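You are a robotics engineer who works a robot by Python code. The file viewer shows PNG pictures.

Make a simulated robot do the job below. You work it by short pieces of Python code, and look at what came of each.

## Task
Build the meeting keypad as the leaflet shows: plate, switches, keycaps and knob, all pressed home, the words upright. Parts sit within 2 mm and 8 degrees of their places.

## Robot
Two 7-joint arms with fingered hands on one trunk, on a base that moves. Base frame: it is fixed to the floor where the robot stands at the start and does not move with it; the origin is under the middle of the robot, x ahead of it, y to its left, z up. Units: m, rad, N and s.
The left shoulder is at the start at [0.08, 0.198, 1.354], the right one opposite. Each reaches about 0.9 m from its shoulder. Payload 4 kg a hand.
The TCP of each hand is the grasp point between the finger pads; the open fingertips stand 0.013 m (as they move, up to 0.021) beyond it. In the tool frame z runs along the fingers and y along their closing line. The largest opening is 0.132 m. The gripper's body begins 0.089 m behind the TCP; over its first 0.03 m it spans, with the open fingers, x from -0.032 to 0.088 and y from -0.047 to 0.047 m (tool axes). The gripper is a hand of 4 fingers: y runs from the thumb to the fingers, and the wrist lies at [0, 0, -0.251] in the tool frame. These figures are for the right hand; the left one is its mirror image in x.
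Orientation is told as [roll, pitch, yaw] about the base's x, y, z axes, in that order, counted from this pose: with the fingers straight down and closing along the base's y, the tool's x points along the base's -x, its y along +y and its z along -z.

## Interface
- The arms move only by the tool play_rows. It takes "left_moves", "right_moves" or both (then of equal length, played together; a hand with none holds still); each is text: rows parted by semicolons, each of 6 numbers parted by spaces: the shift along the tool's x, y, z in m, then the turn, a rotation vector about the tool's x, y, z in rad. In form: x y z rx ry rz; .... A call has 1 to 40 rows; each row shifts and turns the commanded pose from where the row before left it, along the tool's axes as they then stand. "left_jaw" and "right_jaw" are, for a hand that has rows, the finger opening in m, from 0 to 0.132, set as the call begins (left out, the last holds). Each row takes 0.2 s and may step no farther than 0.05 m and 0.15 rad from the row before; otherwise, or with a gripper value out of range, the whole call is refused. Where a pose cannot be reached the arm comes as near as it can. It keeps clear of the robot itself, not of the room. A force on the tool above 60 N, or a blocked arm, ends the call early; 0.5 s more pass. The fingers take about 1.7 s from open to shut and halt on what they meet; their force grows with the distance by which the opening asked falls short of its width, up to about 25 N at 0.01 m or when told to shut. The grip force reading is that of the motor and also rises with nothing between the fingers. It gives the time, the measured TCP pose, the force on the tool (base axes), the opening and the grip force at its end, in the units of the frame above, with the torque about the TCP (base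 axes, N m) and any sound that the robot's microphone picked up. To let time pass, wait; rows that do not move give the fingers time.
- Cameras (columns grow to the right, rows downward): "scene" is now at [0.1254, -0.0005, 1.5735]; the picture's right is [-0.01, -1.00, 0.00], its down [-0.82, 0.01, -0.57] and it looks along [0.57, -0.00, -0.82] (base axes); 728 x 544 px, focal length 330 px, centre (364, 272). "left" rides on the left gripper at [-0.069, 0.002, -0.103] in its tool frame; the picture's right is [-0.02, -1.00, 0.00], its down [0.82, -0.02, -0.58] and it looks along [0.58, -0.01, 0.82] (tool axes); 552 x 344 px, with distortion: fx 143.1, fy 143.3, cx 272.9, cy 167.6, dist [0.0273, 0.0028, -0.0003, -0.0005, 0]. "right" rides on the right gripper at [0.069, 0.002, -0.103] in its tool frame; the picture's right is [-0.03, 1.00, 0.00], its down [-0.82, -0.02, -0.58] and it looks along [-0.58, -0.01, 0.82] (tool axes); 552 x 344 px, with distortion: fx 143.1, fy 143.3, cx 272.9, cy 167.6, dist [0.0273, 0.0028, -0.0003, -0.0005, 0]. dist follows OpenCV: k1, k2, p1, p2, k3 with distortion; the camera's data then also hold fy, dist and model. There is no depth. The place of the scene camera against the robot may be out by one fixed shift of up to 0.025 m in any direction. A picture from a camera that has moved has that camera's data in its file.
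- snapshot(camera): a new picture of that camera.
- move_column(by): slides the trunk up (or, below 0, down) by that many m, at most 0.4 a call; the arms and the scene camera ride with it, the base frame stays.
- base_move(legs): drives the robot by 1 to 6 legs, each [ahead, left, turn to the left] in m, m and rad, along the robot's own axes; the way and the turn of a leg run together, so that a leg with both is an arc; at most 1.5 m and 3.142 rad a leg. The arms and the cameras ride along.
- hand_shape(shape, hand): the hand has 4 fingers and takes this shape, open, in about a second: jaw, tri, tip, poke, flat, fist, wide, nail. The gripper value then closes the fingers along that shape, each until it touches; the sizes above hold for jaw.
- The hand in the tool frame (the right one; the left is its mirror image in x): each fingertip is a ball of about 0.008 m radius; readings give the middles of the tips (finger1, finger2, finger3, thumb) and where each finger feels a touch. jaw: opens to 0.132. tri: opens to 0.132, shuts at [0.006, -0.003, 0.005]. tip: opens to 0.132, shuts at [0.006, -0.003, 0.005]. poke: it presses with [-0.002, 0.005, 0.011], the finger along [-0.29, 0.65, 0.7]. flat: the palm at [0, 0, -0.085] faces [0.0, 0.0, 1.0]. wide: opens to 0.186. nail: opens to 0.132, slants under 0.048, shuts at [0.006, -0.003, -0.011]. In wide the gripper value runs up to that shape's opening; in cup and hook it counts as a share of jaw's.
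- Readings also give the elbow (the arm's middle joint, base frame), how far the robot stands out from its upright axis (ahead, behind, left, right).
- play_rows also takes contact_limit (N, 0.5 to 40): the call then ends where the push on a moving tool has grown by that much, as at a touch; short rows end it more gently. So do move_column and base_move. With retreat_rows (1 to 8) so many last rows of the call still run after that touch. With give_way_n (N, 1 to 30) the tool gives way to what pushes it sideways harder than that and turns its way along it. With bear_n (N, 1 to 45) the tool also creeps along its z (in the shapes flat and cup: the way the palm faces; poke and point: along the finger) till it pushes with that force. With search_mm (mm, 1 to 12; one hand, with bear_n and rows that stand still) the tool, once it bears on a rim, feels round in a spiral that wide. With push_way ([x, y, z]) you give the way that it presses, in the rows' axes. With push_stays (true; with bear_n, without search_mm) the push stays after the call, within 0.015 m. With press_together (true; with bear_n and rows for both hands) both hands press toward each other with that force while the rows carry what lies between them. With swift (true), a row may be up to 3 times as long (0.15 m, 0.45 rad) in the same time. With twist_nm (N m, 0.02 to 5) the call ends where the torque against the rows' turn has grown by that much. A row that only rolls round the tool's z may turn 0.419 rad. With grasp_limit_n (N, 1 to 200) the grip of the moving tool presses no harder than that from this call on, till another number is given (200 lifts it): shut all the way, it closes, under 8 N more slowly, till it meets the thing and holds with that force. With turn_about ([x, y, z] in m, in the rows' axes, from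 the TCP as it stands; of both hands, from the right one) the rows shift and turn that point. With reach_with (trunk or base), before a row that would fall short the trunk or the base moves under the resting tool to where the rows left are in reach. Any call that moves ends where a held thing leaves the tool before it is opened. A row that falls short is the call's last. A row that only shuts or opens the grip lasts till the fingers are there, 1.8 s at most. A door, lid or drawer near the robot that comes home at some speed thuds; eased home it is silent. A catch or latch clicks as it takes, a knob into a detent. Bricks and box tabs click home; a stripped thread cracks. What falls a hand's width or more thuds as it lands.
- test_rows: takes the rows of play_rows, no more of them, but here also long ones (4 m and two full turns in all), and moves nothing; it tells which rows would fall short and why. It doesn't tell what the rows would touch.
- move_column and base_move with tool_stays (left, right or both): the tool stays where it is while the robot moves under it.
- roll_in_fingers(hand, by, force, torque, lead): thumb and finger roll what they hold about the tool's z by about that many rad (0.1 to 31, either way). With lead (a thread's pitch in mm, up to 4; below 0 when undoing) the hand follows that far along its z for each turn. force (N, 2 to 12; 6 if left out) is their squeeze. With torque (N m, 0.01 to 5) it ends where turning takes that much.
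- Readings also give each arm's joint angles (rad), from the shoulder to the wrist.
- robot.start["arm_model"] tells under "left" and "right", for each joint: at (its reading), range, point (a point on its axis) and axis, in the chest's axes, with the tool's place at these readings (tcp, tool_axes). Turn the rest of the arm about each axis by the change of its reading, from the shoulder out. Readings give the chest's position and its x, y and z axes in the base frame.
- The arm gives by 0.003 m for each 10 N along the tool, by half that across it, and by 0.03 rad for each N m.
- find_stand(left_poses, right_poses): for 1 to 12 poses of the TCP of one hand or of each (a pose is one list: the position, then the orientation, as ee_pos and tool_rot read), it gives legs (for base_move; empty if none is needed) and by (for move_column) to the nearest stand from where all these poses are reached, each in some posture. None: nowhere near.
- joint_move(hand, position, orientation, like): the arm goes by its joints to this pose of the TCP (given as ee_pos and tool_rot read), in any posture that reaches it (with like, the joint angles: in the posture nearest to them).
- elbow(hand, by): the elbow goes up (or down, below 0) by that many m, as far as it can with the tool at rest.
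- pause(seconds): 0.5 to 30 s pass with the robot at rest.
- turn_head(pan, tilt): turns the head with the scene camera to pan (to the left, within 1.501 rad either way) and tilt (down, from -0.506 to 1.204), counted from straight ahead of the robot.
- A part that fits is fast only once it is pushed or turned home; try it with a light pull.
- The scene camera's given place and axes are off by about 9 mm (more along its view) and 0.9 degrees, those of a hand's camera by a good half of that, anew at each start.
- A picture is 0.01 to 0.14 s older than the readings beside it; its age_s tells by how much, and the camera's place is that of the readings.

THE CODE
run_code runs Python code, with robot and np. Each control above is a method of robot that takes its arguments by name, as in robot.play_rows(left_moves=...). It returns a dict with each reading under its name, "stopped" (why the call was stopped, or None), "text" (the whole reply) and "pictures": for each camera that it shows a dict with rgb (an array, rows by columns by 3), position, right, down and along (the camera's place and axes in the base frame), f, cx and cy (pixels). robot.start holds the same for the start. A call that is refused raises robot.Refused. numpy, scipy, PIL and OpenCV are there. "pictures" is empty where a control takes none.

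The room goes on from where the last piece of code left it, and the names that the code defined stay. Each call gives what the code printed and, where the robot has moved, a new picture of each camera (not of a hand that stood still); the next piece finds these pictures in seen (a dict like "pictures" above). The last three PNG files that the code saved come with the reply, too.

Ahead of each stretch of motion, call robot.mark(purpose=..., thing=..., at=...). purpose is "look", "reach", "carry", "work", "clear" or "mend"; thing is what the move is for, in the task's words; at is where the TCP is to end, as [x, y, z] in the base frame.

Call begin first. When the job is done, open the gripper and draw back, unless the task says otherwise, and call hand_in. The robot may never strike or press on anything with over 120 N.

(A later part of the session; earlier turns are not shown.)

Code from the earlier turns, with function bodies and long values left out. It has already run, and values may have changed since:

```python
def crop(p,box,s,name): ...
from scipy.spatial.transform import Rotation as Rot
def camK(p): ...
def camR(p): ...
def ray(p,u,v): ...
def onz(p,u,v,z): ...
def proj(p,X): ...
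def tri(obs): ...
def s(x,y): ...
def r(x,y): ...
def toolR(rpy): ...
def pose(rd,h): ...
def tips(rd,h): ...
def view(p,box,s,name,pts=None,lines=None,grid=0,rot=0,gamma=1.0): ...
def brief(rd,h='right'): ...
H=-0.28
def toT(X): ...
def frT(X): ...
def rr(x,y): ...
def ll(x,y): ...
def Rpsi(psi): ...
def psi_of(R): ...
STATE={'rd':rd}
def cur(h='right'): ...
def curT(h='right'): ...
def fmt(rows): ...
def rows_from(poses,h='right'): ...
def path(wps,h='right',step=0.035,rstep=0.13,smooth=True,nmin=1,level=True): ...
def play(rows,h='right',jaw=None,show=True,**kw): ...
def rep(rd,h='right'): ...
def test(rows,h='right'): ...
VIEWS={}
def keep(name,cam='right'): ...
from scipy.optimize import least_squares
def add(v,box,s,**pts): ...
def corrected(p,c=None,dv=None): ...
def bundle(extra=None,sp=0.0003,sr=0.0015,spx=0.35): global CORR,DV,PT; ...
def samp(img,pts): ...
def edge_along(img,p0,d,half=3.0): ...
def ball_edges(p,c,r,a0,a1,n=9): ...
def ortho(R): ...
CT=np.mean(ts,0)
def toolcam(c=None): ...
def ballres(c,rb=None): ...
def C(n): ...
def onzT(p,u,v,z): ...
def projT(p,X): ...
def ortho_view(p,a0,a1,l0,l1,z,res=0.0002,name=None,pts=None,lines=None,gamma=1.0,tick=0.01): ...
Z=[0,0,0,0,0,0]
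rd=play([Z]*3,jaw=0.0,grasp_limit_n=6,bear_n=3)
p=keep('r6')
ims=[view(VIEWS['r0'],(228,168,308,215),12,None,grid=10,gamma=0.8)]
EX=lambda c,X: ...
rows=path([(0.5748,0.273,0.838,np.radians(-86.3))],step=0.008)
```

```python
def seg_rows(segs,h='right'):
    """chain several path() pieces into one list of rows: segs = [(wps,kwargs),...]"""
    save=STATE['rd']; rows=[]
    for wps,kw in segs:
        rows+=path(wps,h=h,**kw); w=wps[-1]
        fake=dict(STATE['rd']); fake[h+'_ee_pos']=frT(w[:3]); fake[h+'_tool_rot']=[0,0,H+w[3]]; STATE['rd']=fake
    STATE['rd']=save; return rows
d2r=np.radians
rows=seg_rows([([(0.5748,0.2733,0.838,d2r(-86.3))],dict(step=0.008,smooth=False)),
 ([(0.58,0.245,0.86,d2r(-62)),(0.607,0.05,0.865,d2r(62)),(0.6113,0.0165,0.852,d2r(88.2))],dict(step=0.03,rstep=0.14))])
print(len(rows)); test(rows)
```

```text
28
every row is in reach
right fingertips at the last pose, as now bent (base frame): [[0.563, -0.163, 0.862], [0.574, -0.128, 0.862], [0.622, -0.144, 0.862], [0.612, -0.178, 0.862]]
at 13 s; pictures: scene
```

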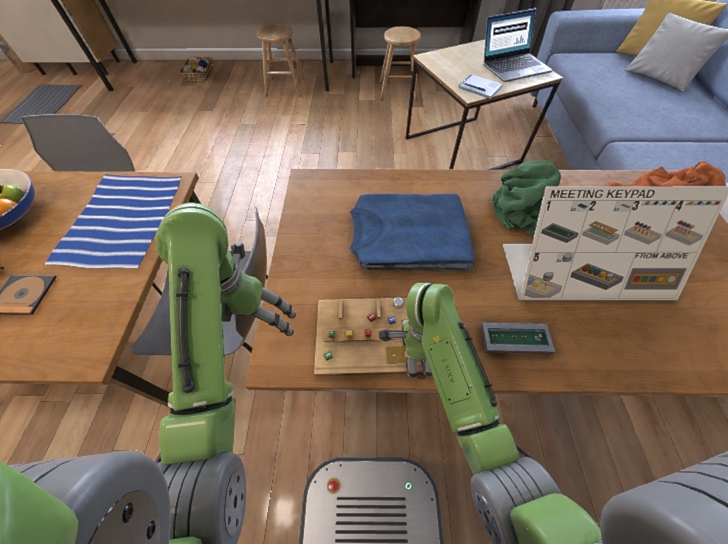

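```python
robot.mark(purpose='carry',thing='plate',at=frT([0.6113,0.0165,0.822]).tolist())
rd=play(path([(0.5748,0.2733,0.838,d2r(-86.3))],step=0.0081,smooth=False))
p=keep('r7'); print(rd['right_fingertips'])
view(p,(170,20,380,240),4,'a.png',grid=10,gamma=0.8)
```

```text
t 14.0 stop: None | T [0.5754 0.2732 0.8367] psi -86.12 tilt [ 0.002 -0.001] F [ 0.3 -0.3 -1.7] Tq [-0.    0.01  0.  ] w 0.0353 grip 5.0
    right joints allow a turn about the tool's z of: [0.524, -5.76]
[[0.0178, 0.0251, -0.0113], [-0.018, 0.0258, -0.0107], [-0.0178, -0.0263, -0.0109], [0.0181, -0.0258, -0.0112]]
at 14 s; pictures: scene, right, a.png
```

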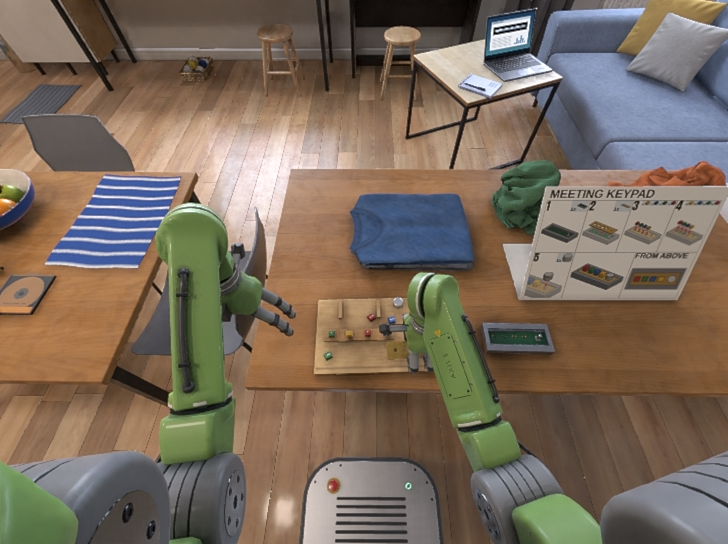

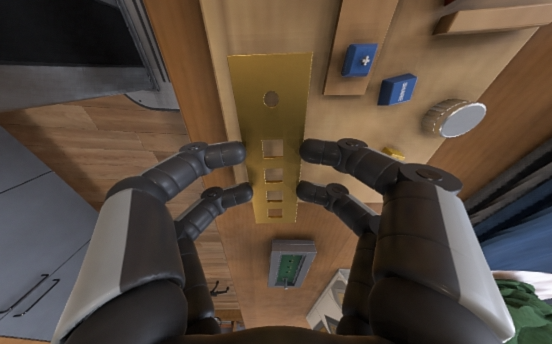

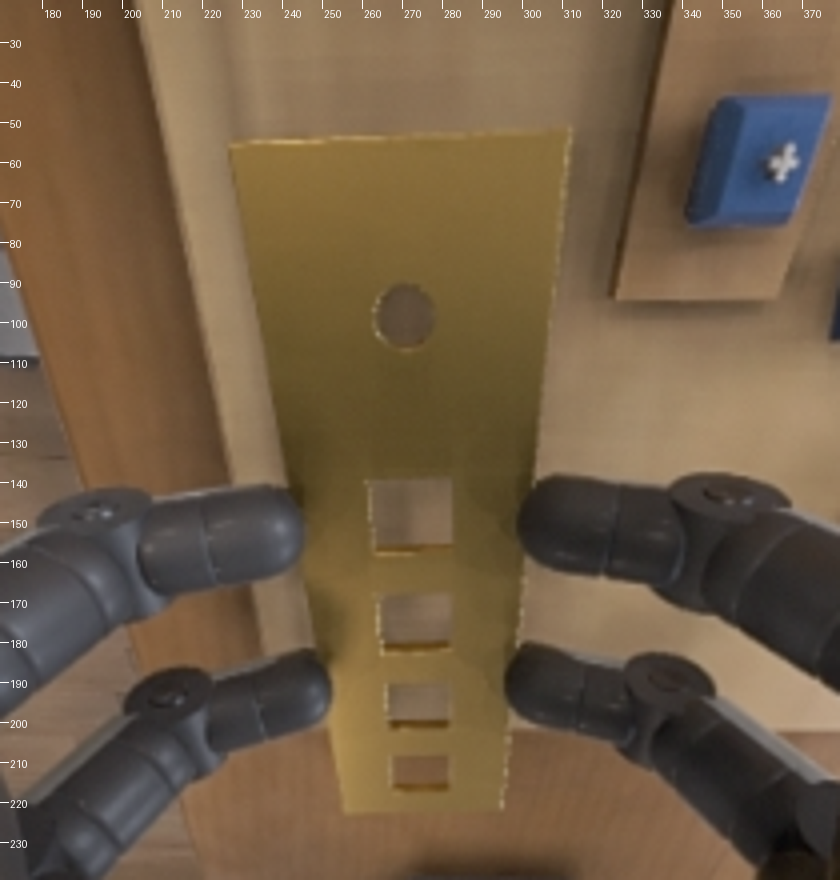

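```python
rd=play(path([(0.578,0.24,0.86,d2r(-65)),(0.585,0.075,0.868,d2r(45))],step=0.03,rstep=0.14))
keep('r8')
rd=play(path([(0.6113,0.0175,0.85,d2r(88.2))],step=0.02,rstep=0.13))
p=keep('r9'); print(rd['right_fingertips'],rd['right_joint angles'])
KP=['kNL','kNR','kFL','kFR','iFL','iFR','shaft']
view(VIEWS['r8'],(130,0,552,260),3,'a.png',projT(C('r8'),[PT[k] for k in KP]),grid=10,gamma=0.8)
view(p,(180,10,370,230),5,'b.png',projT(C('r9'),[PT[k] for k in KP]),grid=10,gamma=0.8)
```

```text
t 18.1 stop: None | T [0.5844 0.0744 0.867 ] psi 44.86 tilt [0.006 0.007] F [-0.4 -0.1 -0.7] Tq [0.04 0.02 0.  ] w 0.0344 grip 6.2
    right joints allow a turn about the tool's z of: [3.491, -2.793]
t 19.9 stop: None | T [0.6088 0.0177 0.8508] psi 88.01 tilt [-0.001 -0.004] F [ 0.6  0.5 -1.9] Tq [ 0.01 -0.03  0.01] w 0.0344 grip 6.2
    right joints allow a turn about the tool's z of: [4.189, -1.92]
[[0.0178, 0.0251, -0.0113], [-0.0183, 0.0238, -0.01], [-0.0185, -0.0247, -0.0118], [0.0181, -0.0258, -0.0112]] [0.421, -0.337, 1.089, 0.939, 2.438, 2.084, -1.096]
at 20 s; pictures: scene, right, a.png, b.png
```

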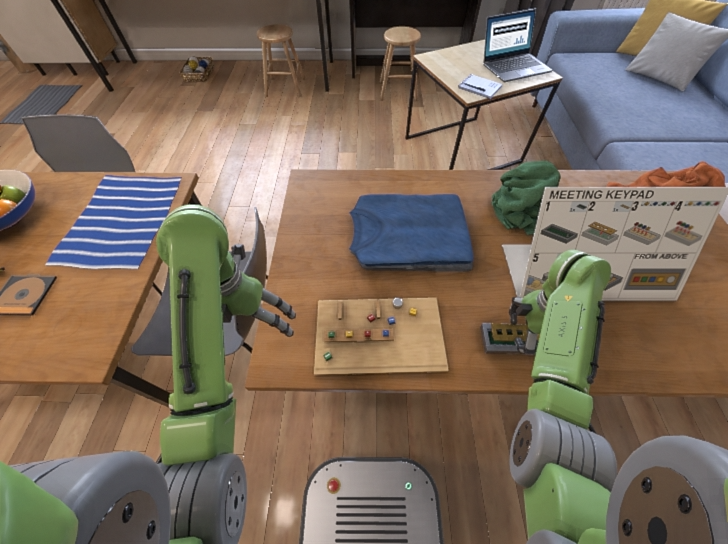

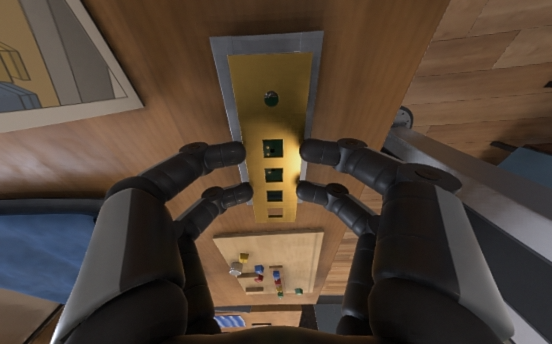

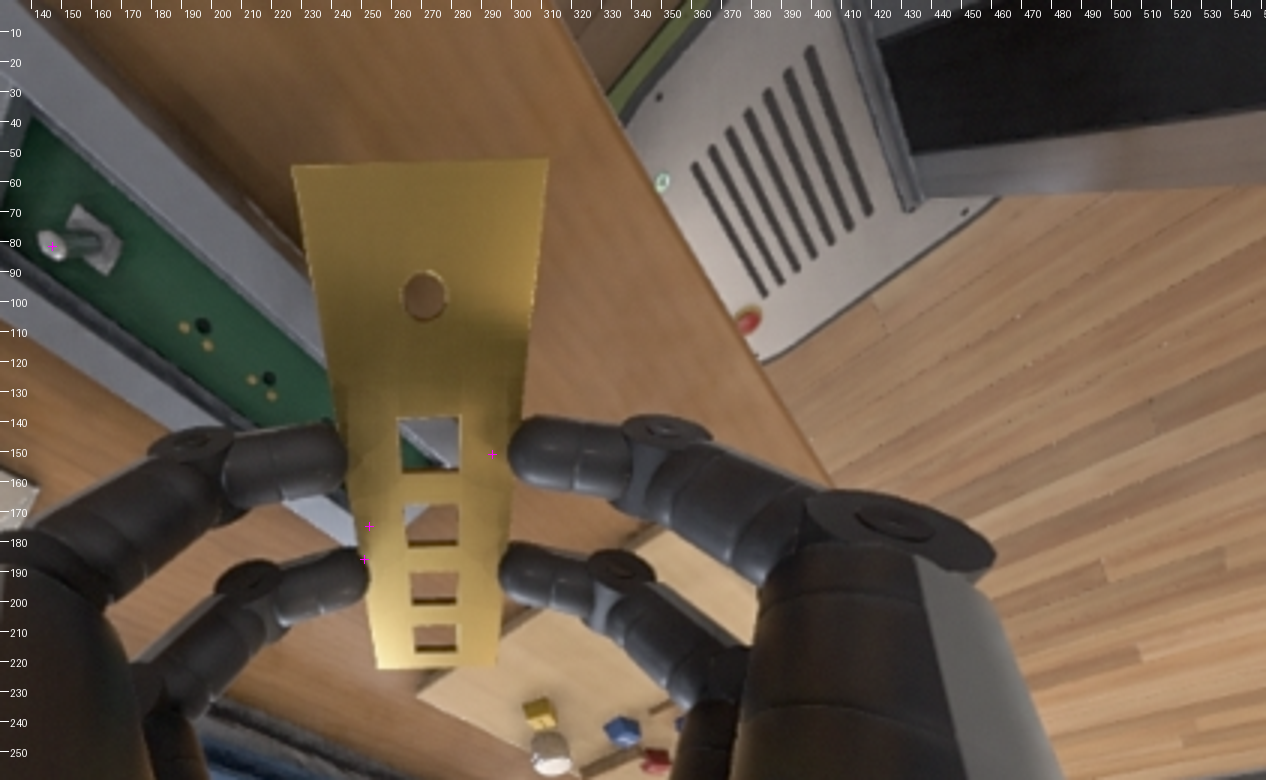

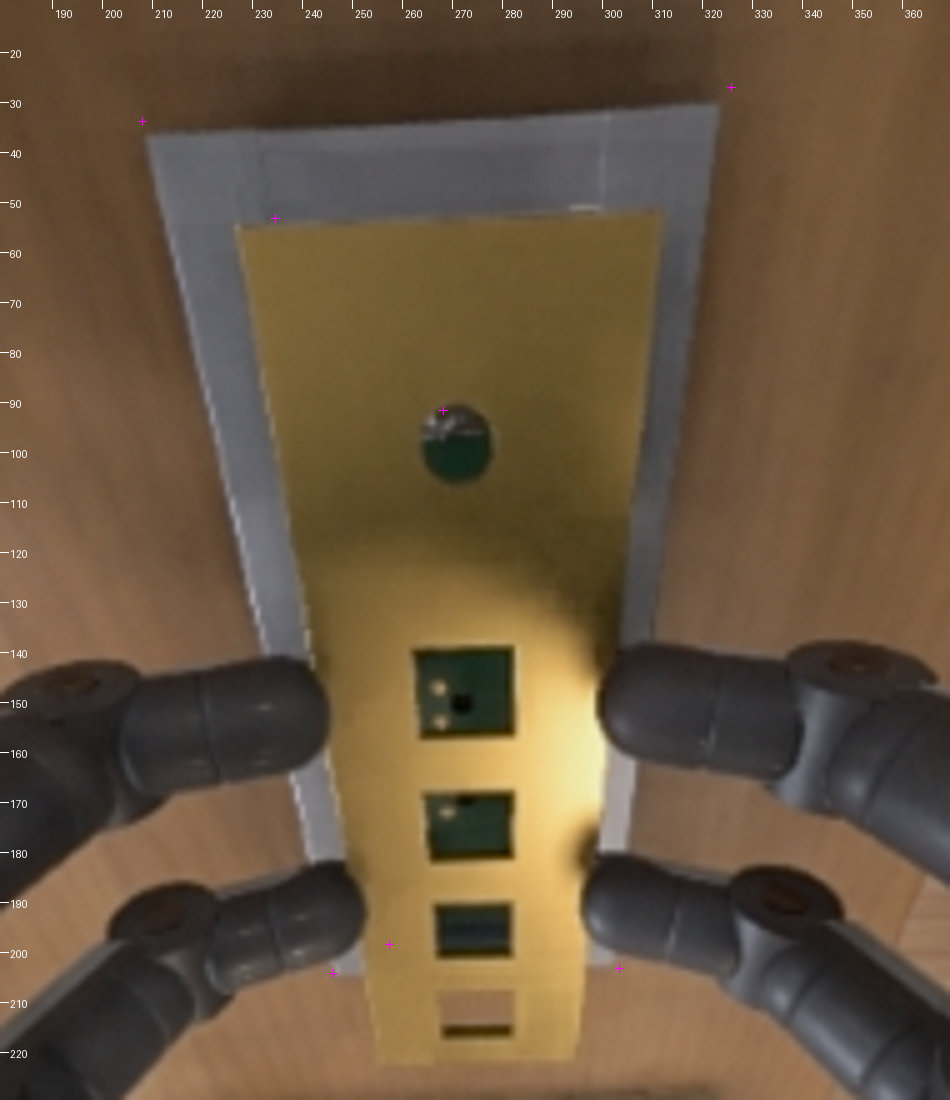

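```python
view(VIEWS['r8'],(80,0,260,160),6,'a.png',projT(C('r8'),[PT[k] for k in KP]),grid=10,gamma=0.7)
view(VIEWS['r9'],(200,220,340,315),8,'b.png',projT(C('r9'),[PT[k] for k in ['tNR','tFR','knob','cB','sB','sR']]),grid=10,gamma=0.8)
view(VIEWS['r9'],(200,20,335,115),8,'c.png',grid=10,gamma=0.7)
```

```text
at 20 s; pictures: a.png, b.png, c.png
```

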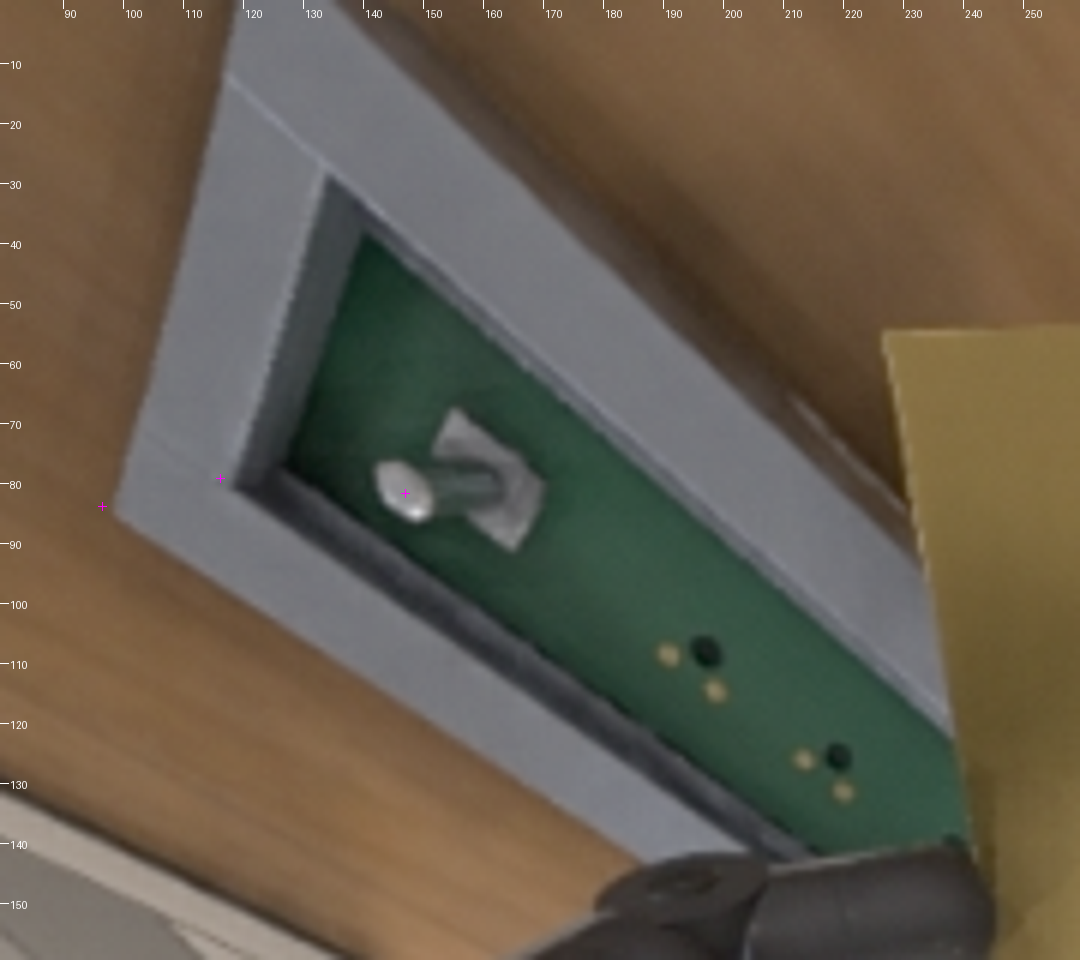

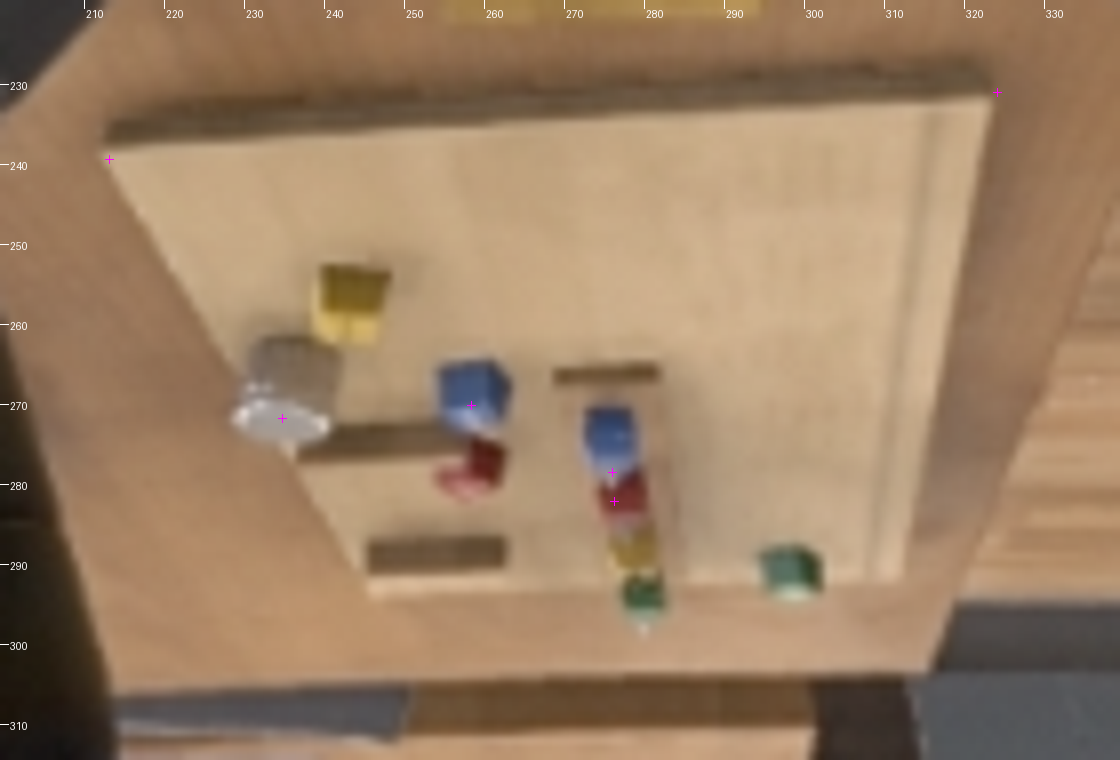

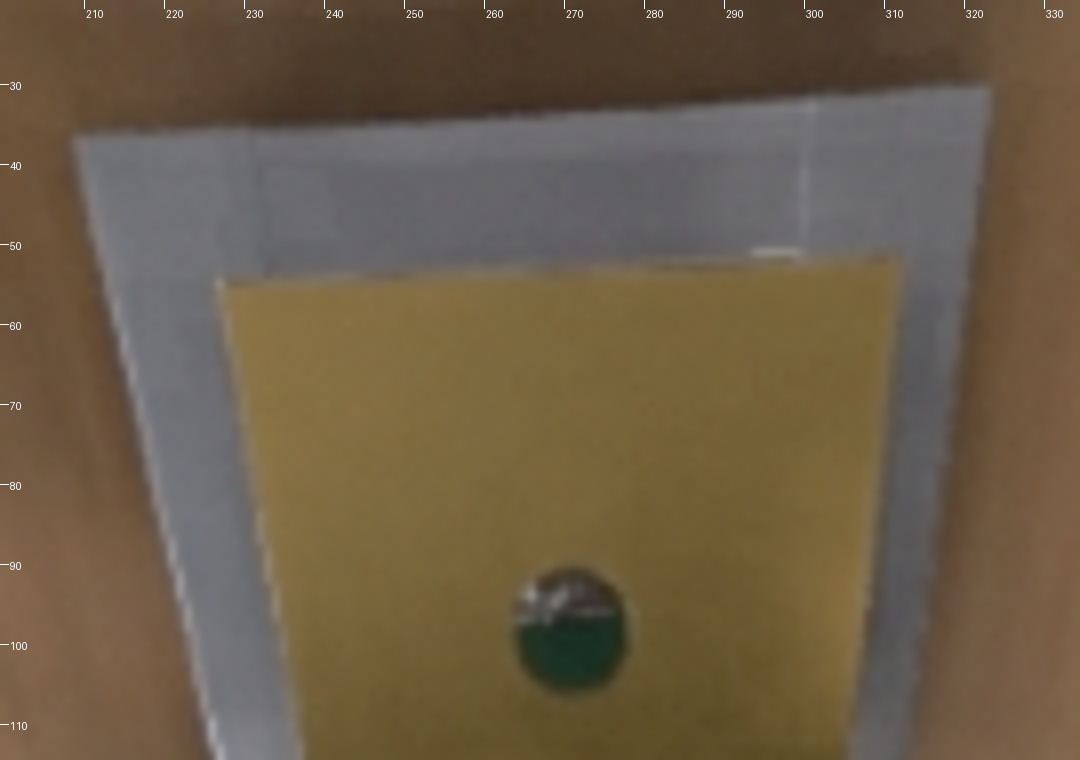

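```python
add('r8',(80,0),6,kFR=(113,514),iFR=(231,487),iNR=(326,173),shaft=(404,491),q4=(706,652),q3=(838,756))
add('r9',(200,20),8,kFR=(73,135),kNR=(992,86),iNR=(804,255))
add('r9',(180,10),5,kFL=(333,974),q3=(461,703))
add('r9',(200,220),8,tFR=(102,152),tNR=(993,97),knob=(283,419),tNL=(903,583))
add('r0',(228,168),12,iNR=(196,201))
def rect_res(X,ks,w):
    A,B,Cc,D=[X[k] for k in ks]  # NL,NR,FR,FL
    return np.r_[(A-B-(D-Cc))[:2],np.dot(A-B,D-A)/np.linalg.norm(A-B),A[2]-B[2],B[2]-Cc[2],Cc[2]-D[2]]/w
def EX(c,X):
    return np.r_[ballres(c)/0.0006,rect_res(X,['kNL','kNR','kFR','kFL'],0.0002),rect_res(X,['pNL','pNR','pFR','pFL'],0.0002),
      [(X[k][2]-X['pNL'][2])/0.0003 for k in ['pO','h1','h2','h3','h4']],[(X[k][2]-X['kNL'][2])/0.0002 for k in ['iFL','iFR','iNR']],(X['tNR'][2]-X['tFR'][2])/0.0004,(X['tNR'][2]-X['tNL'][2])/0.0004]
bundle(extra=EX)
n=np.linalg.norm
print('plate',n(PT['pNL']-PT['pNR']),n(PT['pNL']-PT['pFL']),'case',n(PT['kNL']-PT['kNR']),n(PT['kNL']-PT['kFL']),'pocket',n(PT['iFL']-PT['iFR']),n(PT['iNR']-PT['iFR']))
pc=np.mean([PT[k] for k in ['pNL','pNR','pFR','pFL']],0); print([round(n((PT[k]-pc)[:2]),4) for k in ['pO','h1','h2','h3','h4']])
kc=np.mean([PT[k] for k in ['kNL','kNR','kFR','kFL']],0); d=PT['kNL']-PT['kNR']; print(kc,np.degrees(np.arctan2(-d[0],d[1])),(PT['iFL']+PT['iNR'])/2,PT['shaft']-kc)
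```

```text
corr [-0.0009 -0.0014  0.0102 -0.0023  0.002   0.0096] sd [0.0002 0.0002 0.0002 0.0012 0.0014 0.0015] cost 63.479600479300025
cB [0.6635 0.3244 0.816 ] [0.0015 0.0005 0.0025]
h1 [0.5721 0.29   0.8091] [0.0003 0.0003 0.0006]
h2 [0.5736 0.266  0.8092] [0.0003 0.0004 0.0006]
h3 [0.5751 0.242  0.8091] [0.0003 0.0005 0.0006]
h4 [0.5766 0.2176 0.809 ] [0.0003 0.0005 0.0006]
iFL [0.6347 0.0873 0.8218] [0.0004 0.0007 0.0004]
iFR [ 0.6312 -0.053   0.8218] [0.0005 0.0005 0.0005]
iNR [ 0.5881 -0.052   0.8219] [0.0004 0.0004 0.0004]
kFL [0.6502 0.0968 0.8217] [0.0003 0.0004 0.0004]
kFR [ 0.6455 -0.0629  0.8217] [0.0004 0.0004 0.0004]
kNL [0.578  0.0989 0.8218] [0.0004 0.0004 0.0004]
kNR [ 0.5735 -0.0609  0.8218] [0.0004 0.0004 0.0004]
knob [0.7118 0.3066 0.8223] [0.0007 0.0005 0.0007]
pFL [0.5902 0.3432 0.8092] [0.0004 0.0003 0.0007]
pFR [0.5986 0.2031 0.8092] [0.0004 0.0005 0.0006]
pNL [0.548  0.3406 0.8091] [0.0003 0.0003 0.0006]
pNR [0.5565 0.2006 0.8092] [0.0004 0.0005 0.0006]
pO [0.5702 0.3219 0.8092] [0.0003 0.0003 0.0007]
q3 [0.612  0.0239 0.8142] [0.0004 0.0004 0.0009]
sB [0.6253 0.3405 0.8273] [0.001  0.0003 0.0023]
sR [0.6266 0.3886 0.8207] [0.0056 0.0023 0.0089]
shaft [ 0.6107 -0.0324  0.8316] [0.0004 0.0005 0.0006]
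stFR [0.6392 0.3217 0.8166] [0.0013 0.0006 0.003 ]
stNR [0.6106 0.3209 0.8113] [0.0005 0.0004 0.0013]
tFR [0.7319 0.1997 0.8068] [0.0008 0.0008 0.0006]
tNL [0.5262 0.5125 0.8068] [0.0009 0.001  0.0006]
tNR [0.5339 0.1939 0.8066] [0.0003 0.0004 0.0005]
r3 [-0.7  0.  -0.2  0.   1.3 -0.1] {}
r2 [ 0.2 -0.  -0.2  0.  -0.5 -0.7] {}
r1 [ 0.2 -0.2  0.1 -0.1 -2.   0.3] {'pNL': [0.7, 0.2], 'pFL': [-1.4, -0.1], 'pNR': [-1.1, 0.2], 'pO': [-0.1, -0.7], 'cB': [0.1, 0.6]}
r0 [ 0.8  0.4  0.3  0.1  0.1 -0.2] {}
r4 [-0.3  0.4  0.   0.1  0.2  0.4] {}
r6 [ 1.  -0.1  0.   0.2 -0.1  1.1] {'kNL': [0.4, -0.6]}
r8 [-0.2  0.1  0.   0.1  0.2 -0.4] {}
r9 [-0.  -0.1  0.2 -1.1 -0.1  0.3] {'iNR': [-0.6, 0.3]}
plate 0.14028043180884467 0.04223593064084016 case 0.1597910834535293 0.0722693931093277 pocket 0.14031706212560077 0.04307130995654986
[np.float64(0.0501), np.float64(0.0181), np.float64(0.0058), np.float64(0.0299), np.float64(0.0544)]
[0.6118 0.018  0.8218] -1.623926705017184 [0.6114 0.0176 0.8218] [-0.0011 -0.0504  0.0099]
at 20 s; pictures: none, as the robot has not moved
```

```python
def CV(n): return corrected(VIEWS[n],dv=DV.get(n))
def segs_rect(cx,cy,wx,wy,z=0):
    c=[(cx-wx/2,cy-wy/2,z),(cx+wx/2,cy-wy/2,z),(cx+wx/2,cy+wy/2,z),(cx-wx/2,cy+wy/2,z)]
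    return [(np.array(c[i]),np.array(c[(i+1)%4])) for i in range(4)]
def place(x,M):  # x: a,l,z,yaw,rot about a,rot about l
    R=Rot.from_euler('z',x[3]).as_matrix()@Rot.from_rotvec([x[4],x[5],0]).as_matrix()
    return np.atleast_2d(M)@R.T+x[:3]
def pnp(cam,M,uv,x0,sig):
    x0=np.array(x0,float);sig=np.array(sig,float)
    f=lambda x:np.r_[(projT(cam,place(x,M))-uv).ravel()/0.35,(x-x0)/sig]
    s=least_squares(f,x0,x_scale=np.minimum(sig,1e-2)); return s.x,np.round(s.fun[:-6].reshape(-1,2)*0.35,1)
def px(box,s,pts): return np.array([(box[0]+x/s-0.5,box[1]+y/s-0.5) for x,y in pts])
PM=np.array([(0.021,-0.07,0),(-0.021,-0.07,0),(0,-0.05,0),(0.021,0.07,0),(-0.021,0.07,0),(0.007,-0.025,0),(-0.007,-0.025,0)])
uv=np.vstack([px((200,20),8,[(218,282),(903,256),(572,630)]),px((180,10),5,[(377,1063),(579,1061),(413,649),(516,646)])])
c=curT(); xp,e=pnp(CV('r9'),PM,uv,[c[0],c[1],c[2]+0.003,0,0,0],[.01,.01,.01,.1,.05,.05]); print(xp,np.degrees(xp[3:]),e.tolist())
print('tcp',c,'plate - tcp',xp[:3]-c[:3], 'cam from tool', toT(VIEWS['r9']['position'])-toT(cur()[0]+cur()[1]@CT), DV['r9'])
print('move needed',kc[:2]-xp[:2],-1.62-np.degrees(xp[3]))
```

```text
[ 0.6104  0.0188  0.8541 -0.0386  0.0016  0.0098] [-2.2139  0.0932  0.5617] [[0.1, -0.2], [-0.0, -0.1], [-0.1, 0.3], [0.5, 0.1], [-0.4, 0.0], [-0.0, -0.1], [-0.1, -0.0]]
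tcp [0.6088 0.0177 0.8508 1.536 ] plate - tcp [0.0016 0.0011 0.0033] cam from tool [ 0.0011 -0.     -0.0007] [-0.     -0.0001  0.0002 -0.0011 -0.0001  0.0003]
move needed [ 0.0014 -0.0008] 0.5938991758828358
at 20 s; pictures: none, as the robot has not moved
```

```python
def rel(da=0,dl=0,dz=0,dpsi=0,n=1,h='right',about=None,tilt=(0,0)):
    """relative move in the table frame, n equal rows; about: point in the tool frame that the turn keeps in place"""
    p,R=cur(h); out=[]
    for i in range(1,n+1):
        k=i/n; Q=Rot.from_rotvec(frT([tilt[0]*k,tilt[1]*k,dpsi*k])).as_matrix()@R
        q=p+frT([da*k,dl*k,dz*k])
        if about is not None: q=q+R@np.array(about)-Q@np.array(about)
        out.append((q,Q))
    return rows_from(out,h)
rd=play(rel(0.0012,-0.001,-0.018,d2r(0.6),n=3)+[Z])
p=keep('r10')
def poly(x,segs,cam,n=6): return [projT(cam,place(x,np.linspace(a,b,n))) for a,b in segs]
XK=np.r_[kc,d2r(-1.62),0,0]
view(p,(185,15,360,240),5,'a.png',lines=poly(XK,segs_rect(0,0,0.0722,0.160),C('r10')),grid=10,gamma=0.8)
view(p,(195,20,345,125),8,'b.png',grid=10,gamma=0.7)
```

```text
t 21.1 stop: stopped in row 4 (right hand): the held thing left the tool; the commanded pose is now the measured one | T [0.6118 0.0164 0.8334] psi 88.52 tilt [-0.001 -0.005] F [ 0.3 -0.1 -0.3] Tq [-0.04 -0.02  0.02] w 0.0326 grip 6.0
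    right joints allow a turn about the tool's z of: [4.189, -1.92]
    stopped in row 4 (right hand): the held thing left the tool; the commanded pose is now the measured one
at 21 s; pictures: scene, right, a.png, b.png
```

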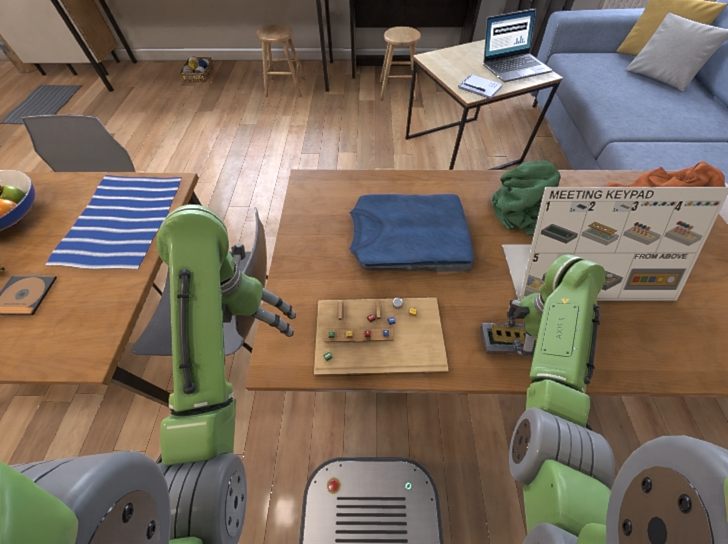

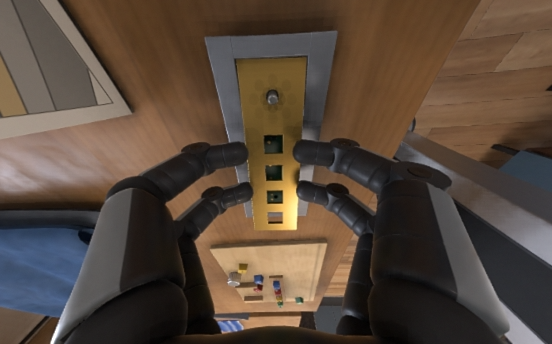

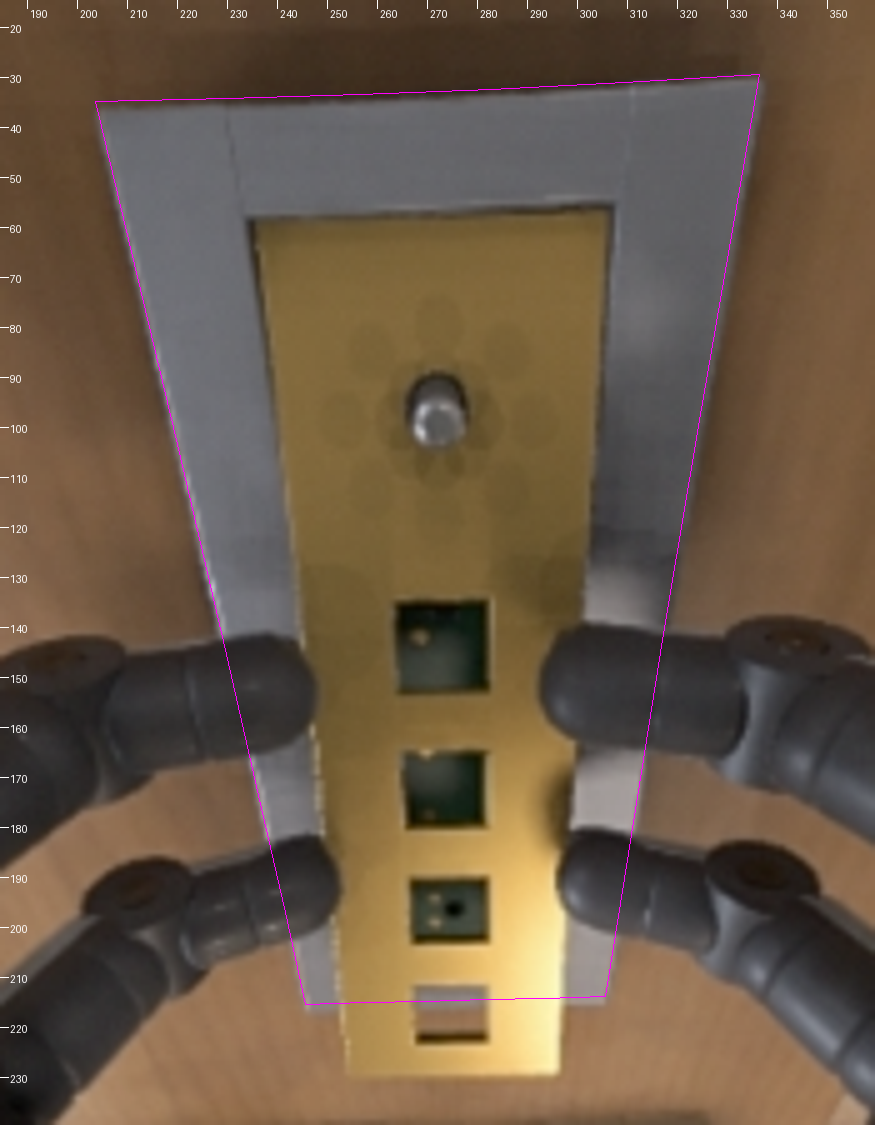

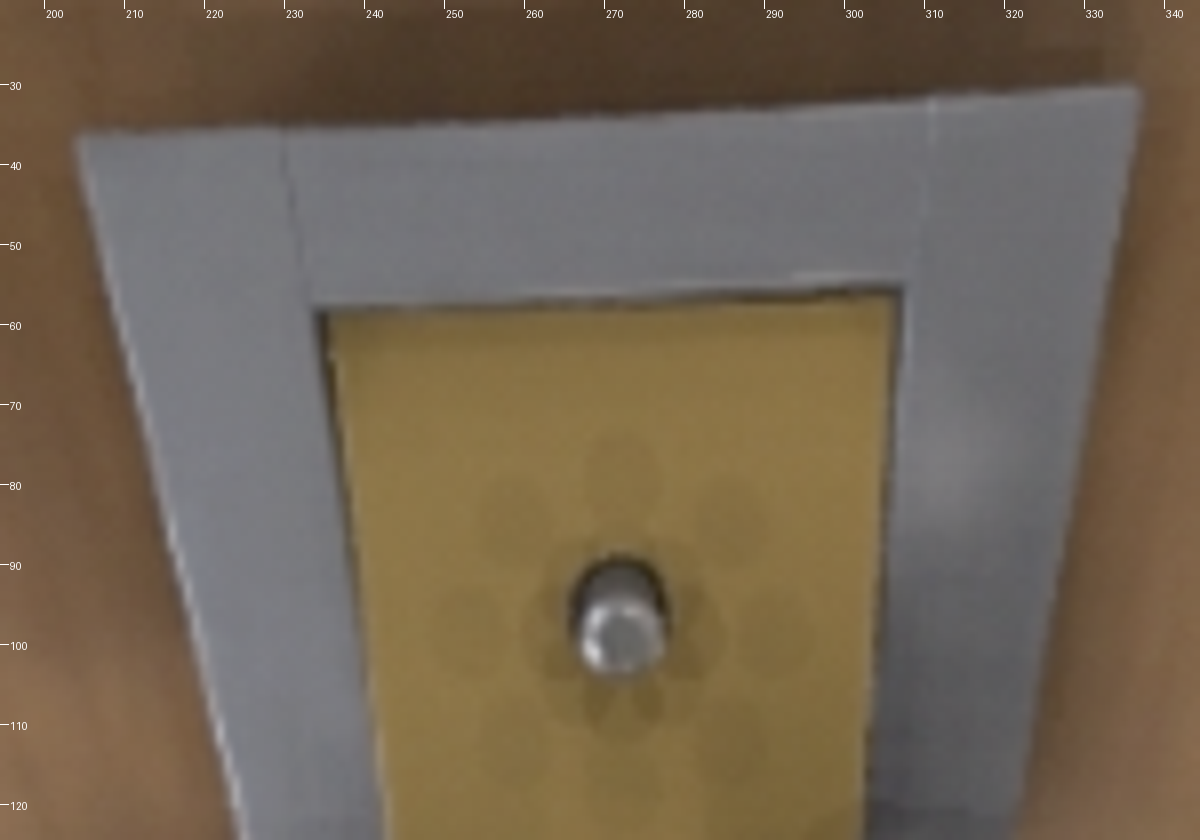

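```python
print(rd['right_fingertips']); print([l for l in rd['text'].split('\n') if 'touch' in l])
add('r10',(195,20),8,kFR=(75,133),kNR=(1141,86),iFR=(313,308),iNR=(909,285),shaft=(622,637))
add('r10',(185,15),5,kFL=(306,1010),kNL=(606,1003))
PM2=np.array([(0.021,-0.07,0),(-0.021,-0.07,0),(0.021,0.07,0),(-0.021,0.07,0),(0.007,-0.025,0),(-0.007,-0.025,0),(0.007,-0.011,0),(-0.007,-0.011,0),(0.007,0.047,0),(-0.007,0.047,0),(0.007,0.061,0),(-0.007,0.061,0)])
uv=np.vstack([px((195,20),8,[(330,315),(896,297)]),px((185,15),5,[(346,1076),(559,1074),(394,601),(489,600),(398,694),(490,692),(413,985),(488,984),(416,1044),(488,1043)])])
bundle(extra=EX)
c=curT(); xp,e=pnp(CV('r10'),PM2,uv,[c[0],c[1],c[2]+0.003,0,0.1,0],[.01,.01,.01,.1,.2,.2]); print(xp,np.degrees(xp[3:]),e.tolist())
print(place(xp,PM2[:4]))
print('tips',toT(tips(rd,'right')))
```

```text
[[0.018, 0.02, -0.0132], [-0.0177, 0.0254, -0.0115], [-0.0185, -0.0247, -0.0118], [0.0178, -0.0246, -0.0118]]
['right_touch: [-, [-0.0203, 0.021, -0.0043], [-0.0198, -0.0211, -0.0035], -]']
corr [-0.0008 -0.0015  0.0102 -0.0031  0.0017  0.0094] sd [0.0002 0.0002 0.0002 0.0011 0.0014 0.0014] cost 68.82602210980107
cB [0.6634 0.3243 0.8162] [0.0015 0.0005 0.0025]
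h1 [0.5721 0.2899 0.8093] [0.0003 0.0003 0.0006]
h2 [0.5736 0.266  0.8093] [0.0003 0.0004 0.0006]
h3 [0.5751 0.242  0.8092] [0.0003 0.0004 0.0006]
h4 [0.5766 0.2176 0.8092] [0.0003 0.0005 0.0006]
iFL [0.6346 0.0876 0.8223] [0.0004 0.0006 0.0004]
iFR [ 0.6313 -0.0528  0.8223] [0.0003 0.0003 0.0004]
iNR [ 0.588  -0.0517  0.8224] [0.0003 0.0003 0.0004]
kFL [0.6501 0.0972 0.8222] [0.0003 0.0004 0.0004]
kFR [ 0.6454 -0.0626  0.8222] [0.0003 0.0003 0.0004]
kNL [0.578  0.0992 0.8223] [0.0003 0.0004 0.0004]
kNR [ 0.5734 -0.0606  0.8223] [0.0003 0.0003 0.0004]
knob [0.7114 0.3066 0.8227] [0.0006 0.0004 0.0007]
pFL [0.5902 0.3431 0.8094] [0.0004 0.0003 0.0007]
pFR [0.5986 0.2031 0.8093] [0.0004 0.0005 0.0006]
pNL [0.5481 0.3405 0.8092] [0.0003 0.0003 0.0006]
pNR [0.5565 0.2005 0.8093] [0.0003 0.0005 0.0006]
pO [0.5703 0.3219 0.8093] [0.0003 0.0003 0.0007]
q3 [0.6119 0.024  0.8146] [0.0004 0.0004 0.0009]
sB [0.6253 0.3405 0.8274] [0.001  0.0003 0.0022]
sR [0.6263 0.3883 0.8213] [0.0055 0.0023 0.0088]
shaft [ 0.6102 -0.0318  0.8325] [0.0003 0.0003 0.0005]
stFR [0.6392 0.3217 0.8167] [0.0013 0.0006 0.003 ]
stNR [0.6107 0.3209 0.8114] [0.0005 0.0004 0.0013]
tFR [0.7318 0.1999 0.8072] [0.0008 0.0008 0.0006]
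tNL [0.5261 0.512  0.8072] [0.0009 0.001  0.0006]
tNR [0.5339 0.194  0.807 ] [0.0003 0.0004 0.0005]
r3 [-0.7  0.  -0.2 -0.3  1.3 -0.3] {}
r2 [ 0.2 -0.  -0.2  0.1 -0.5 -0.7] {}
r1 [ 0.2 -0.2  0.1 -0.  -1.7  0.4] {'pNL': [0.7, 0.2], 'pFL': [-1.4, -0.1], 'pNR': [-1.1, 0.2], 'pO': [-0.1, -0.7], 'cB': [0.1, 0.6]}
r0 [ 0.9  0.7  0.4  0.1  0.2 -0.1] {}
r4 [-0.4  0.3  0.1  0.1  0.2  0.4] {}
r6 [ 1.  -0.1  0.2 -0.3 -0.1  1. ] {'kNL': [0.4, -0.6]}
r8 [-0.1  0.1  0.1 -0.3  0.1 -0.4] {'iNR': [0.2, -0.6]}
r9 [-0.   0.1  0.3 -1.2 -0.   0.4] {'kNR': [0.6, -0.1]}
r10 [-0.  -0.3 -0.5 -0.2  0.   0.1] {}
[ 0.6121  0.017   0.8345 -0.0357  0.193   0.0115] [-2.0463 11.0581  0.6579] [[-0.0, -0.1], [0.0, 0.0], [0.5, 0.2], [-0.3, 0.2], [-0.0, 0.2], [0.1, -0.0], [0.1, -0.2], [-0.2, -0.2], [0.1, 0.2], [-0.1, 0.3], [0.0, -0.3], [-0.1, -0.3]]
[[ 0.6306 -0.0524  0.8208]
 [ 0.5886 -0.051   0.8213]
 [ 0.6356  0.0849  0.8477]
 [ 0.5937  0.0863  0.8482]]
tips [[ 0.5913 -0.0011  0.8465]
 [ 0.5868  0.0347  0.845 ]
 [ 0.6369  0.0342  0.8453]
 [ 0.6359 -0.0021  0.8451]]
at 21 s; pictures: none, as the robot has not moved
```

```python
rd=play(rel(-0.0004,0.0011,-0.0112,0,n=3),contact_limit=3)
p=keep('r11'); print(rd['right_fingertips'],[l for l in rd['text'].split('\n') if 'touch' in l])
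view(p,(185,15,360,245),5,'a.png',lines=poly(XK,segs_rect(0,0,0.0722,0.160),C('r11')),grid=10,gamma=0.8)
```

```text
t 24.4 stop: None | T [0.6124 0.0174 0.8228] psi 88.52 tilt [-0.001 -0.005] F [-0.2  0.   0.5] Tq [ 0.02 -0.02  0.01] w 0.0276 grip 0.2
    right joints allow a turn about the tool's z of: [4.189, -2.094]
[[0.0176, 0.0177, -0.0135], [-0.017, 0.0185, -0.0133], [-0.0183, -0.0193, -0.0135], [0.0178, -0.0224, -0.0122]] []
at 25 s; pictures: scene, right, a.png
```

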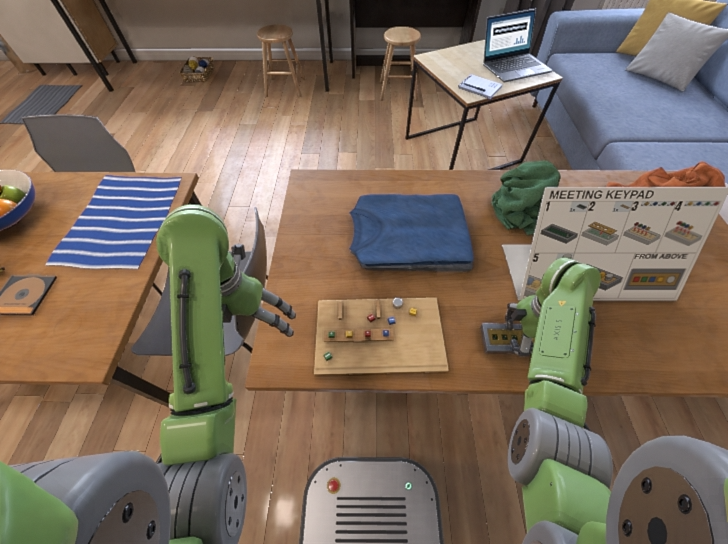

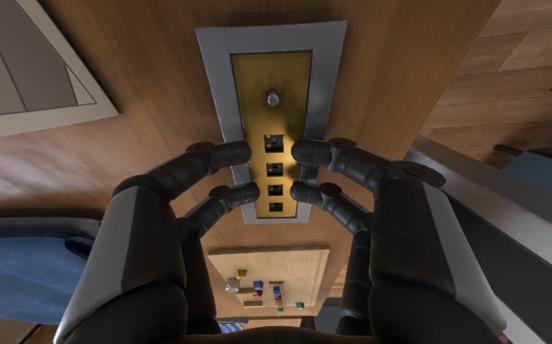

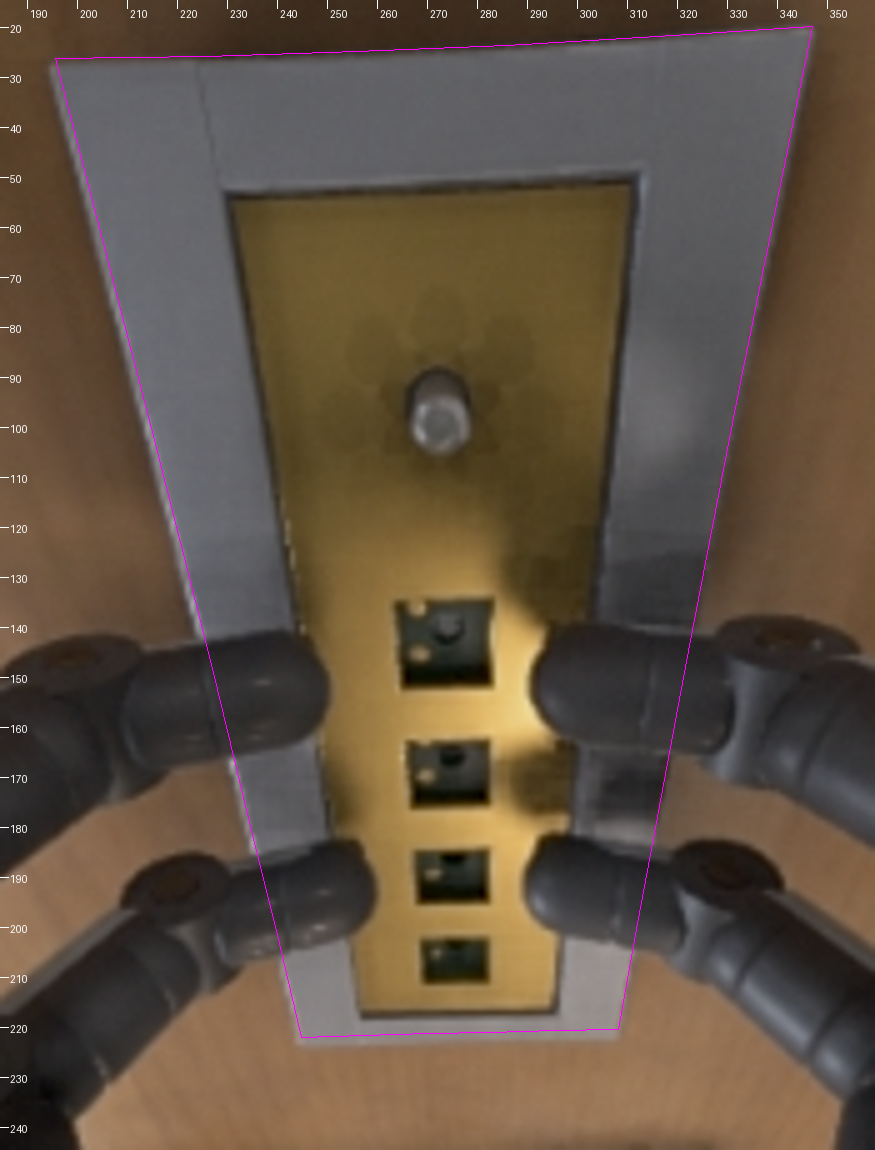

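```python
uv=px((185,15),5,[(232,198),(634,183),(362,1012),(556,1009),(394,600),(494,598),(400,690),(493,688),(421,939),(489,938),(424,983),(489,982)])
xp,e=pnp(C('r11'),PM2,uv,[0.6118,0.018,0.821,0,0,0],[.01,.01,.01,.1,.2,.2]); print('plate',xp,np.degrees(xp[3:]),e.tolist())
KM=np.array([(0.036,-0.08,0),(-0.036,-0.08,0),(0.036,0.08,0),(-0.036,0.08,0)])
xk,e=pnp(C('r11'),KM,px((185,15),5,[(50,63),(815,27),(297,1044),(618,1038)]),[0.6118,0.018,0.822,0,0,0],[.01,.01,.01,.1,.01,.01]); print('case',xk,np.degrees(xk[3:]),e.tolist())
robot.mark(purpose='work',thing='plate',at=frT([0.6122,0.0174,0.818]).tolist())
rd=play([Z]*8,jaw=0.021,grasp_limit_n=200,bear_n=16)
p=keep('r12'); print(rd['right_fingertips'],[l for l in rd['text'].split('\n') if 'touch' in l])
view(p,(185,5,360,245),5,'a.png',grid=10,gamma=0.8)
```

```text
plate [ 0.6122  0.0184  0.8224 -0.0273  0.      0.0136] [-1.5628  0.0009  0.7805] [[-0.0, 0.1], [-0.1, -0.3], [0.1, -0.2], [-0.6, -0.1], [0.3, 0.5], [-0.1, 0.3], [0.4, -0.4], [-0.1, -0.4], [-0.1, 0.1], [0.2, 0.1], [-0.1, 0.2], [0.1, 0.2]]
case [ 0.6122  0.0184  0.8234 -0.0288  0.0011  0.0071] [-1.6483  0.0658  0.4062] [[-0.1, -0.3], [-0.1, 0.2], [0.6, -0.0], [-0.1, 0.1]]
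t 27.0 stop: None | T [0.6129 0.0172 0.8187] psi 88.52 tilt [-0.011  0.003] F [-4.3  1.1 17.8] Tq [-0.14 -0.1   0.03] w 0.0196 grip 0.0
    right joints allow a turn about the tool's z of: [4.014, -2.094]
[[0.0177, 0.0181, -0.0112], [-0.0178, 0.0158, -0.0111], [-0.0172, -0.0168, -0.0104], [0.0185, -0.0168, -0.0105]] ['right_touch: [[0.0177, 0.0226, -0.0041], [-0.0181, 0.0232, -0.0033], [-0.0189, -0.0199, -0.0035], [0.0193, -0.0203, -0.0036]]']
at 27 s; pictures: scene, right, a.png
```

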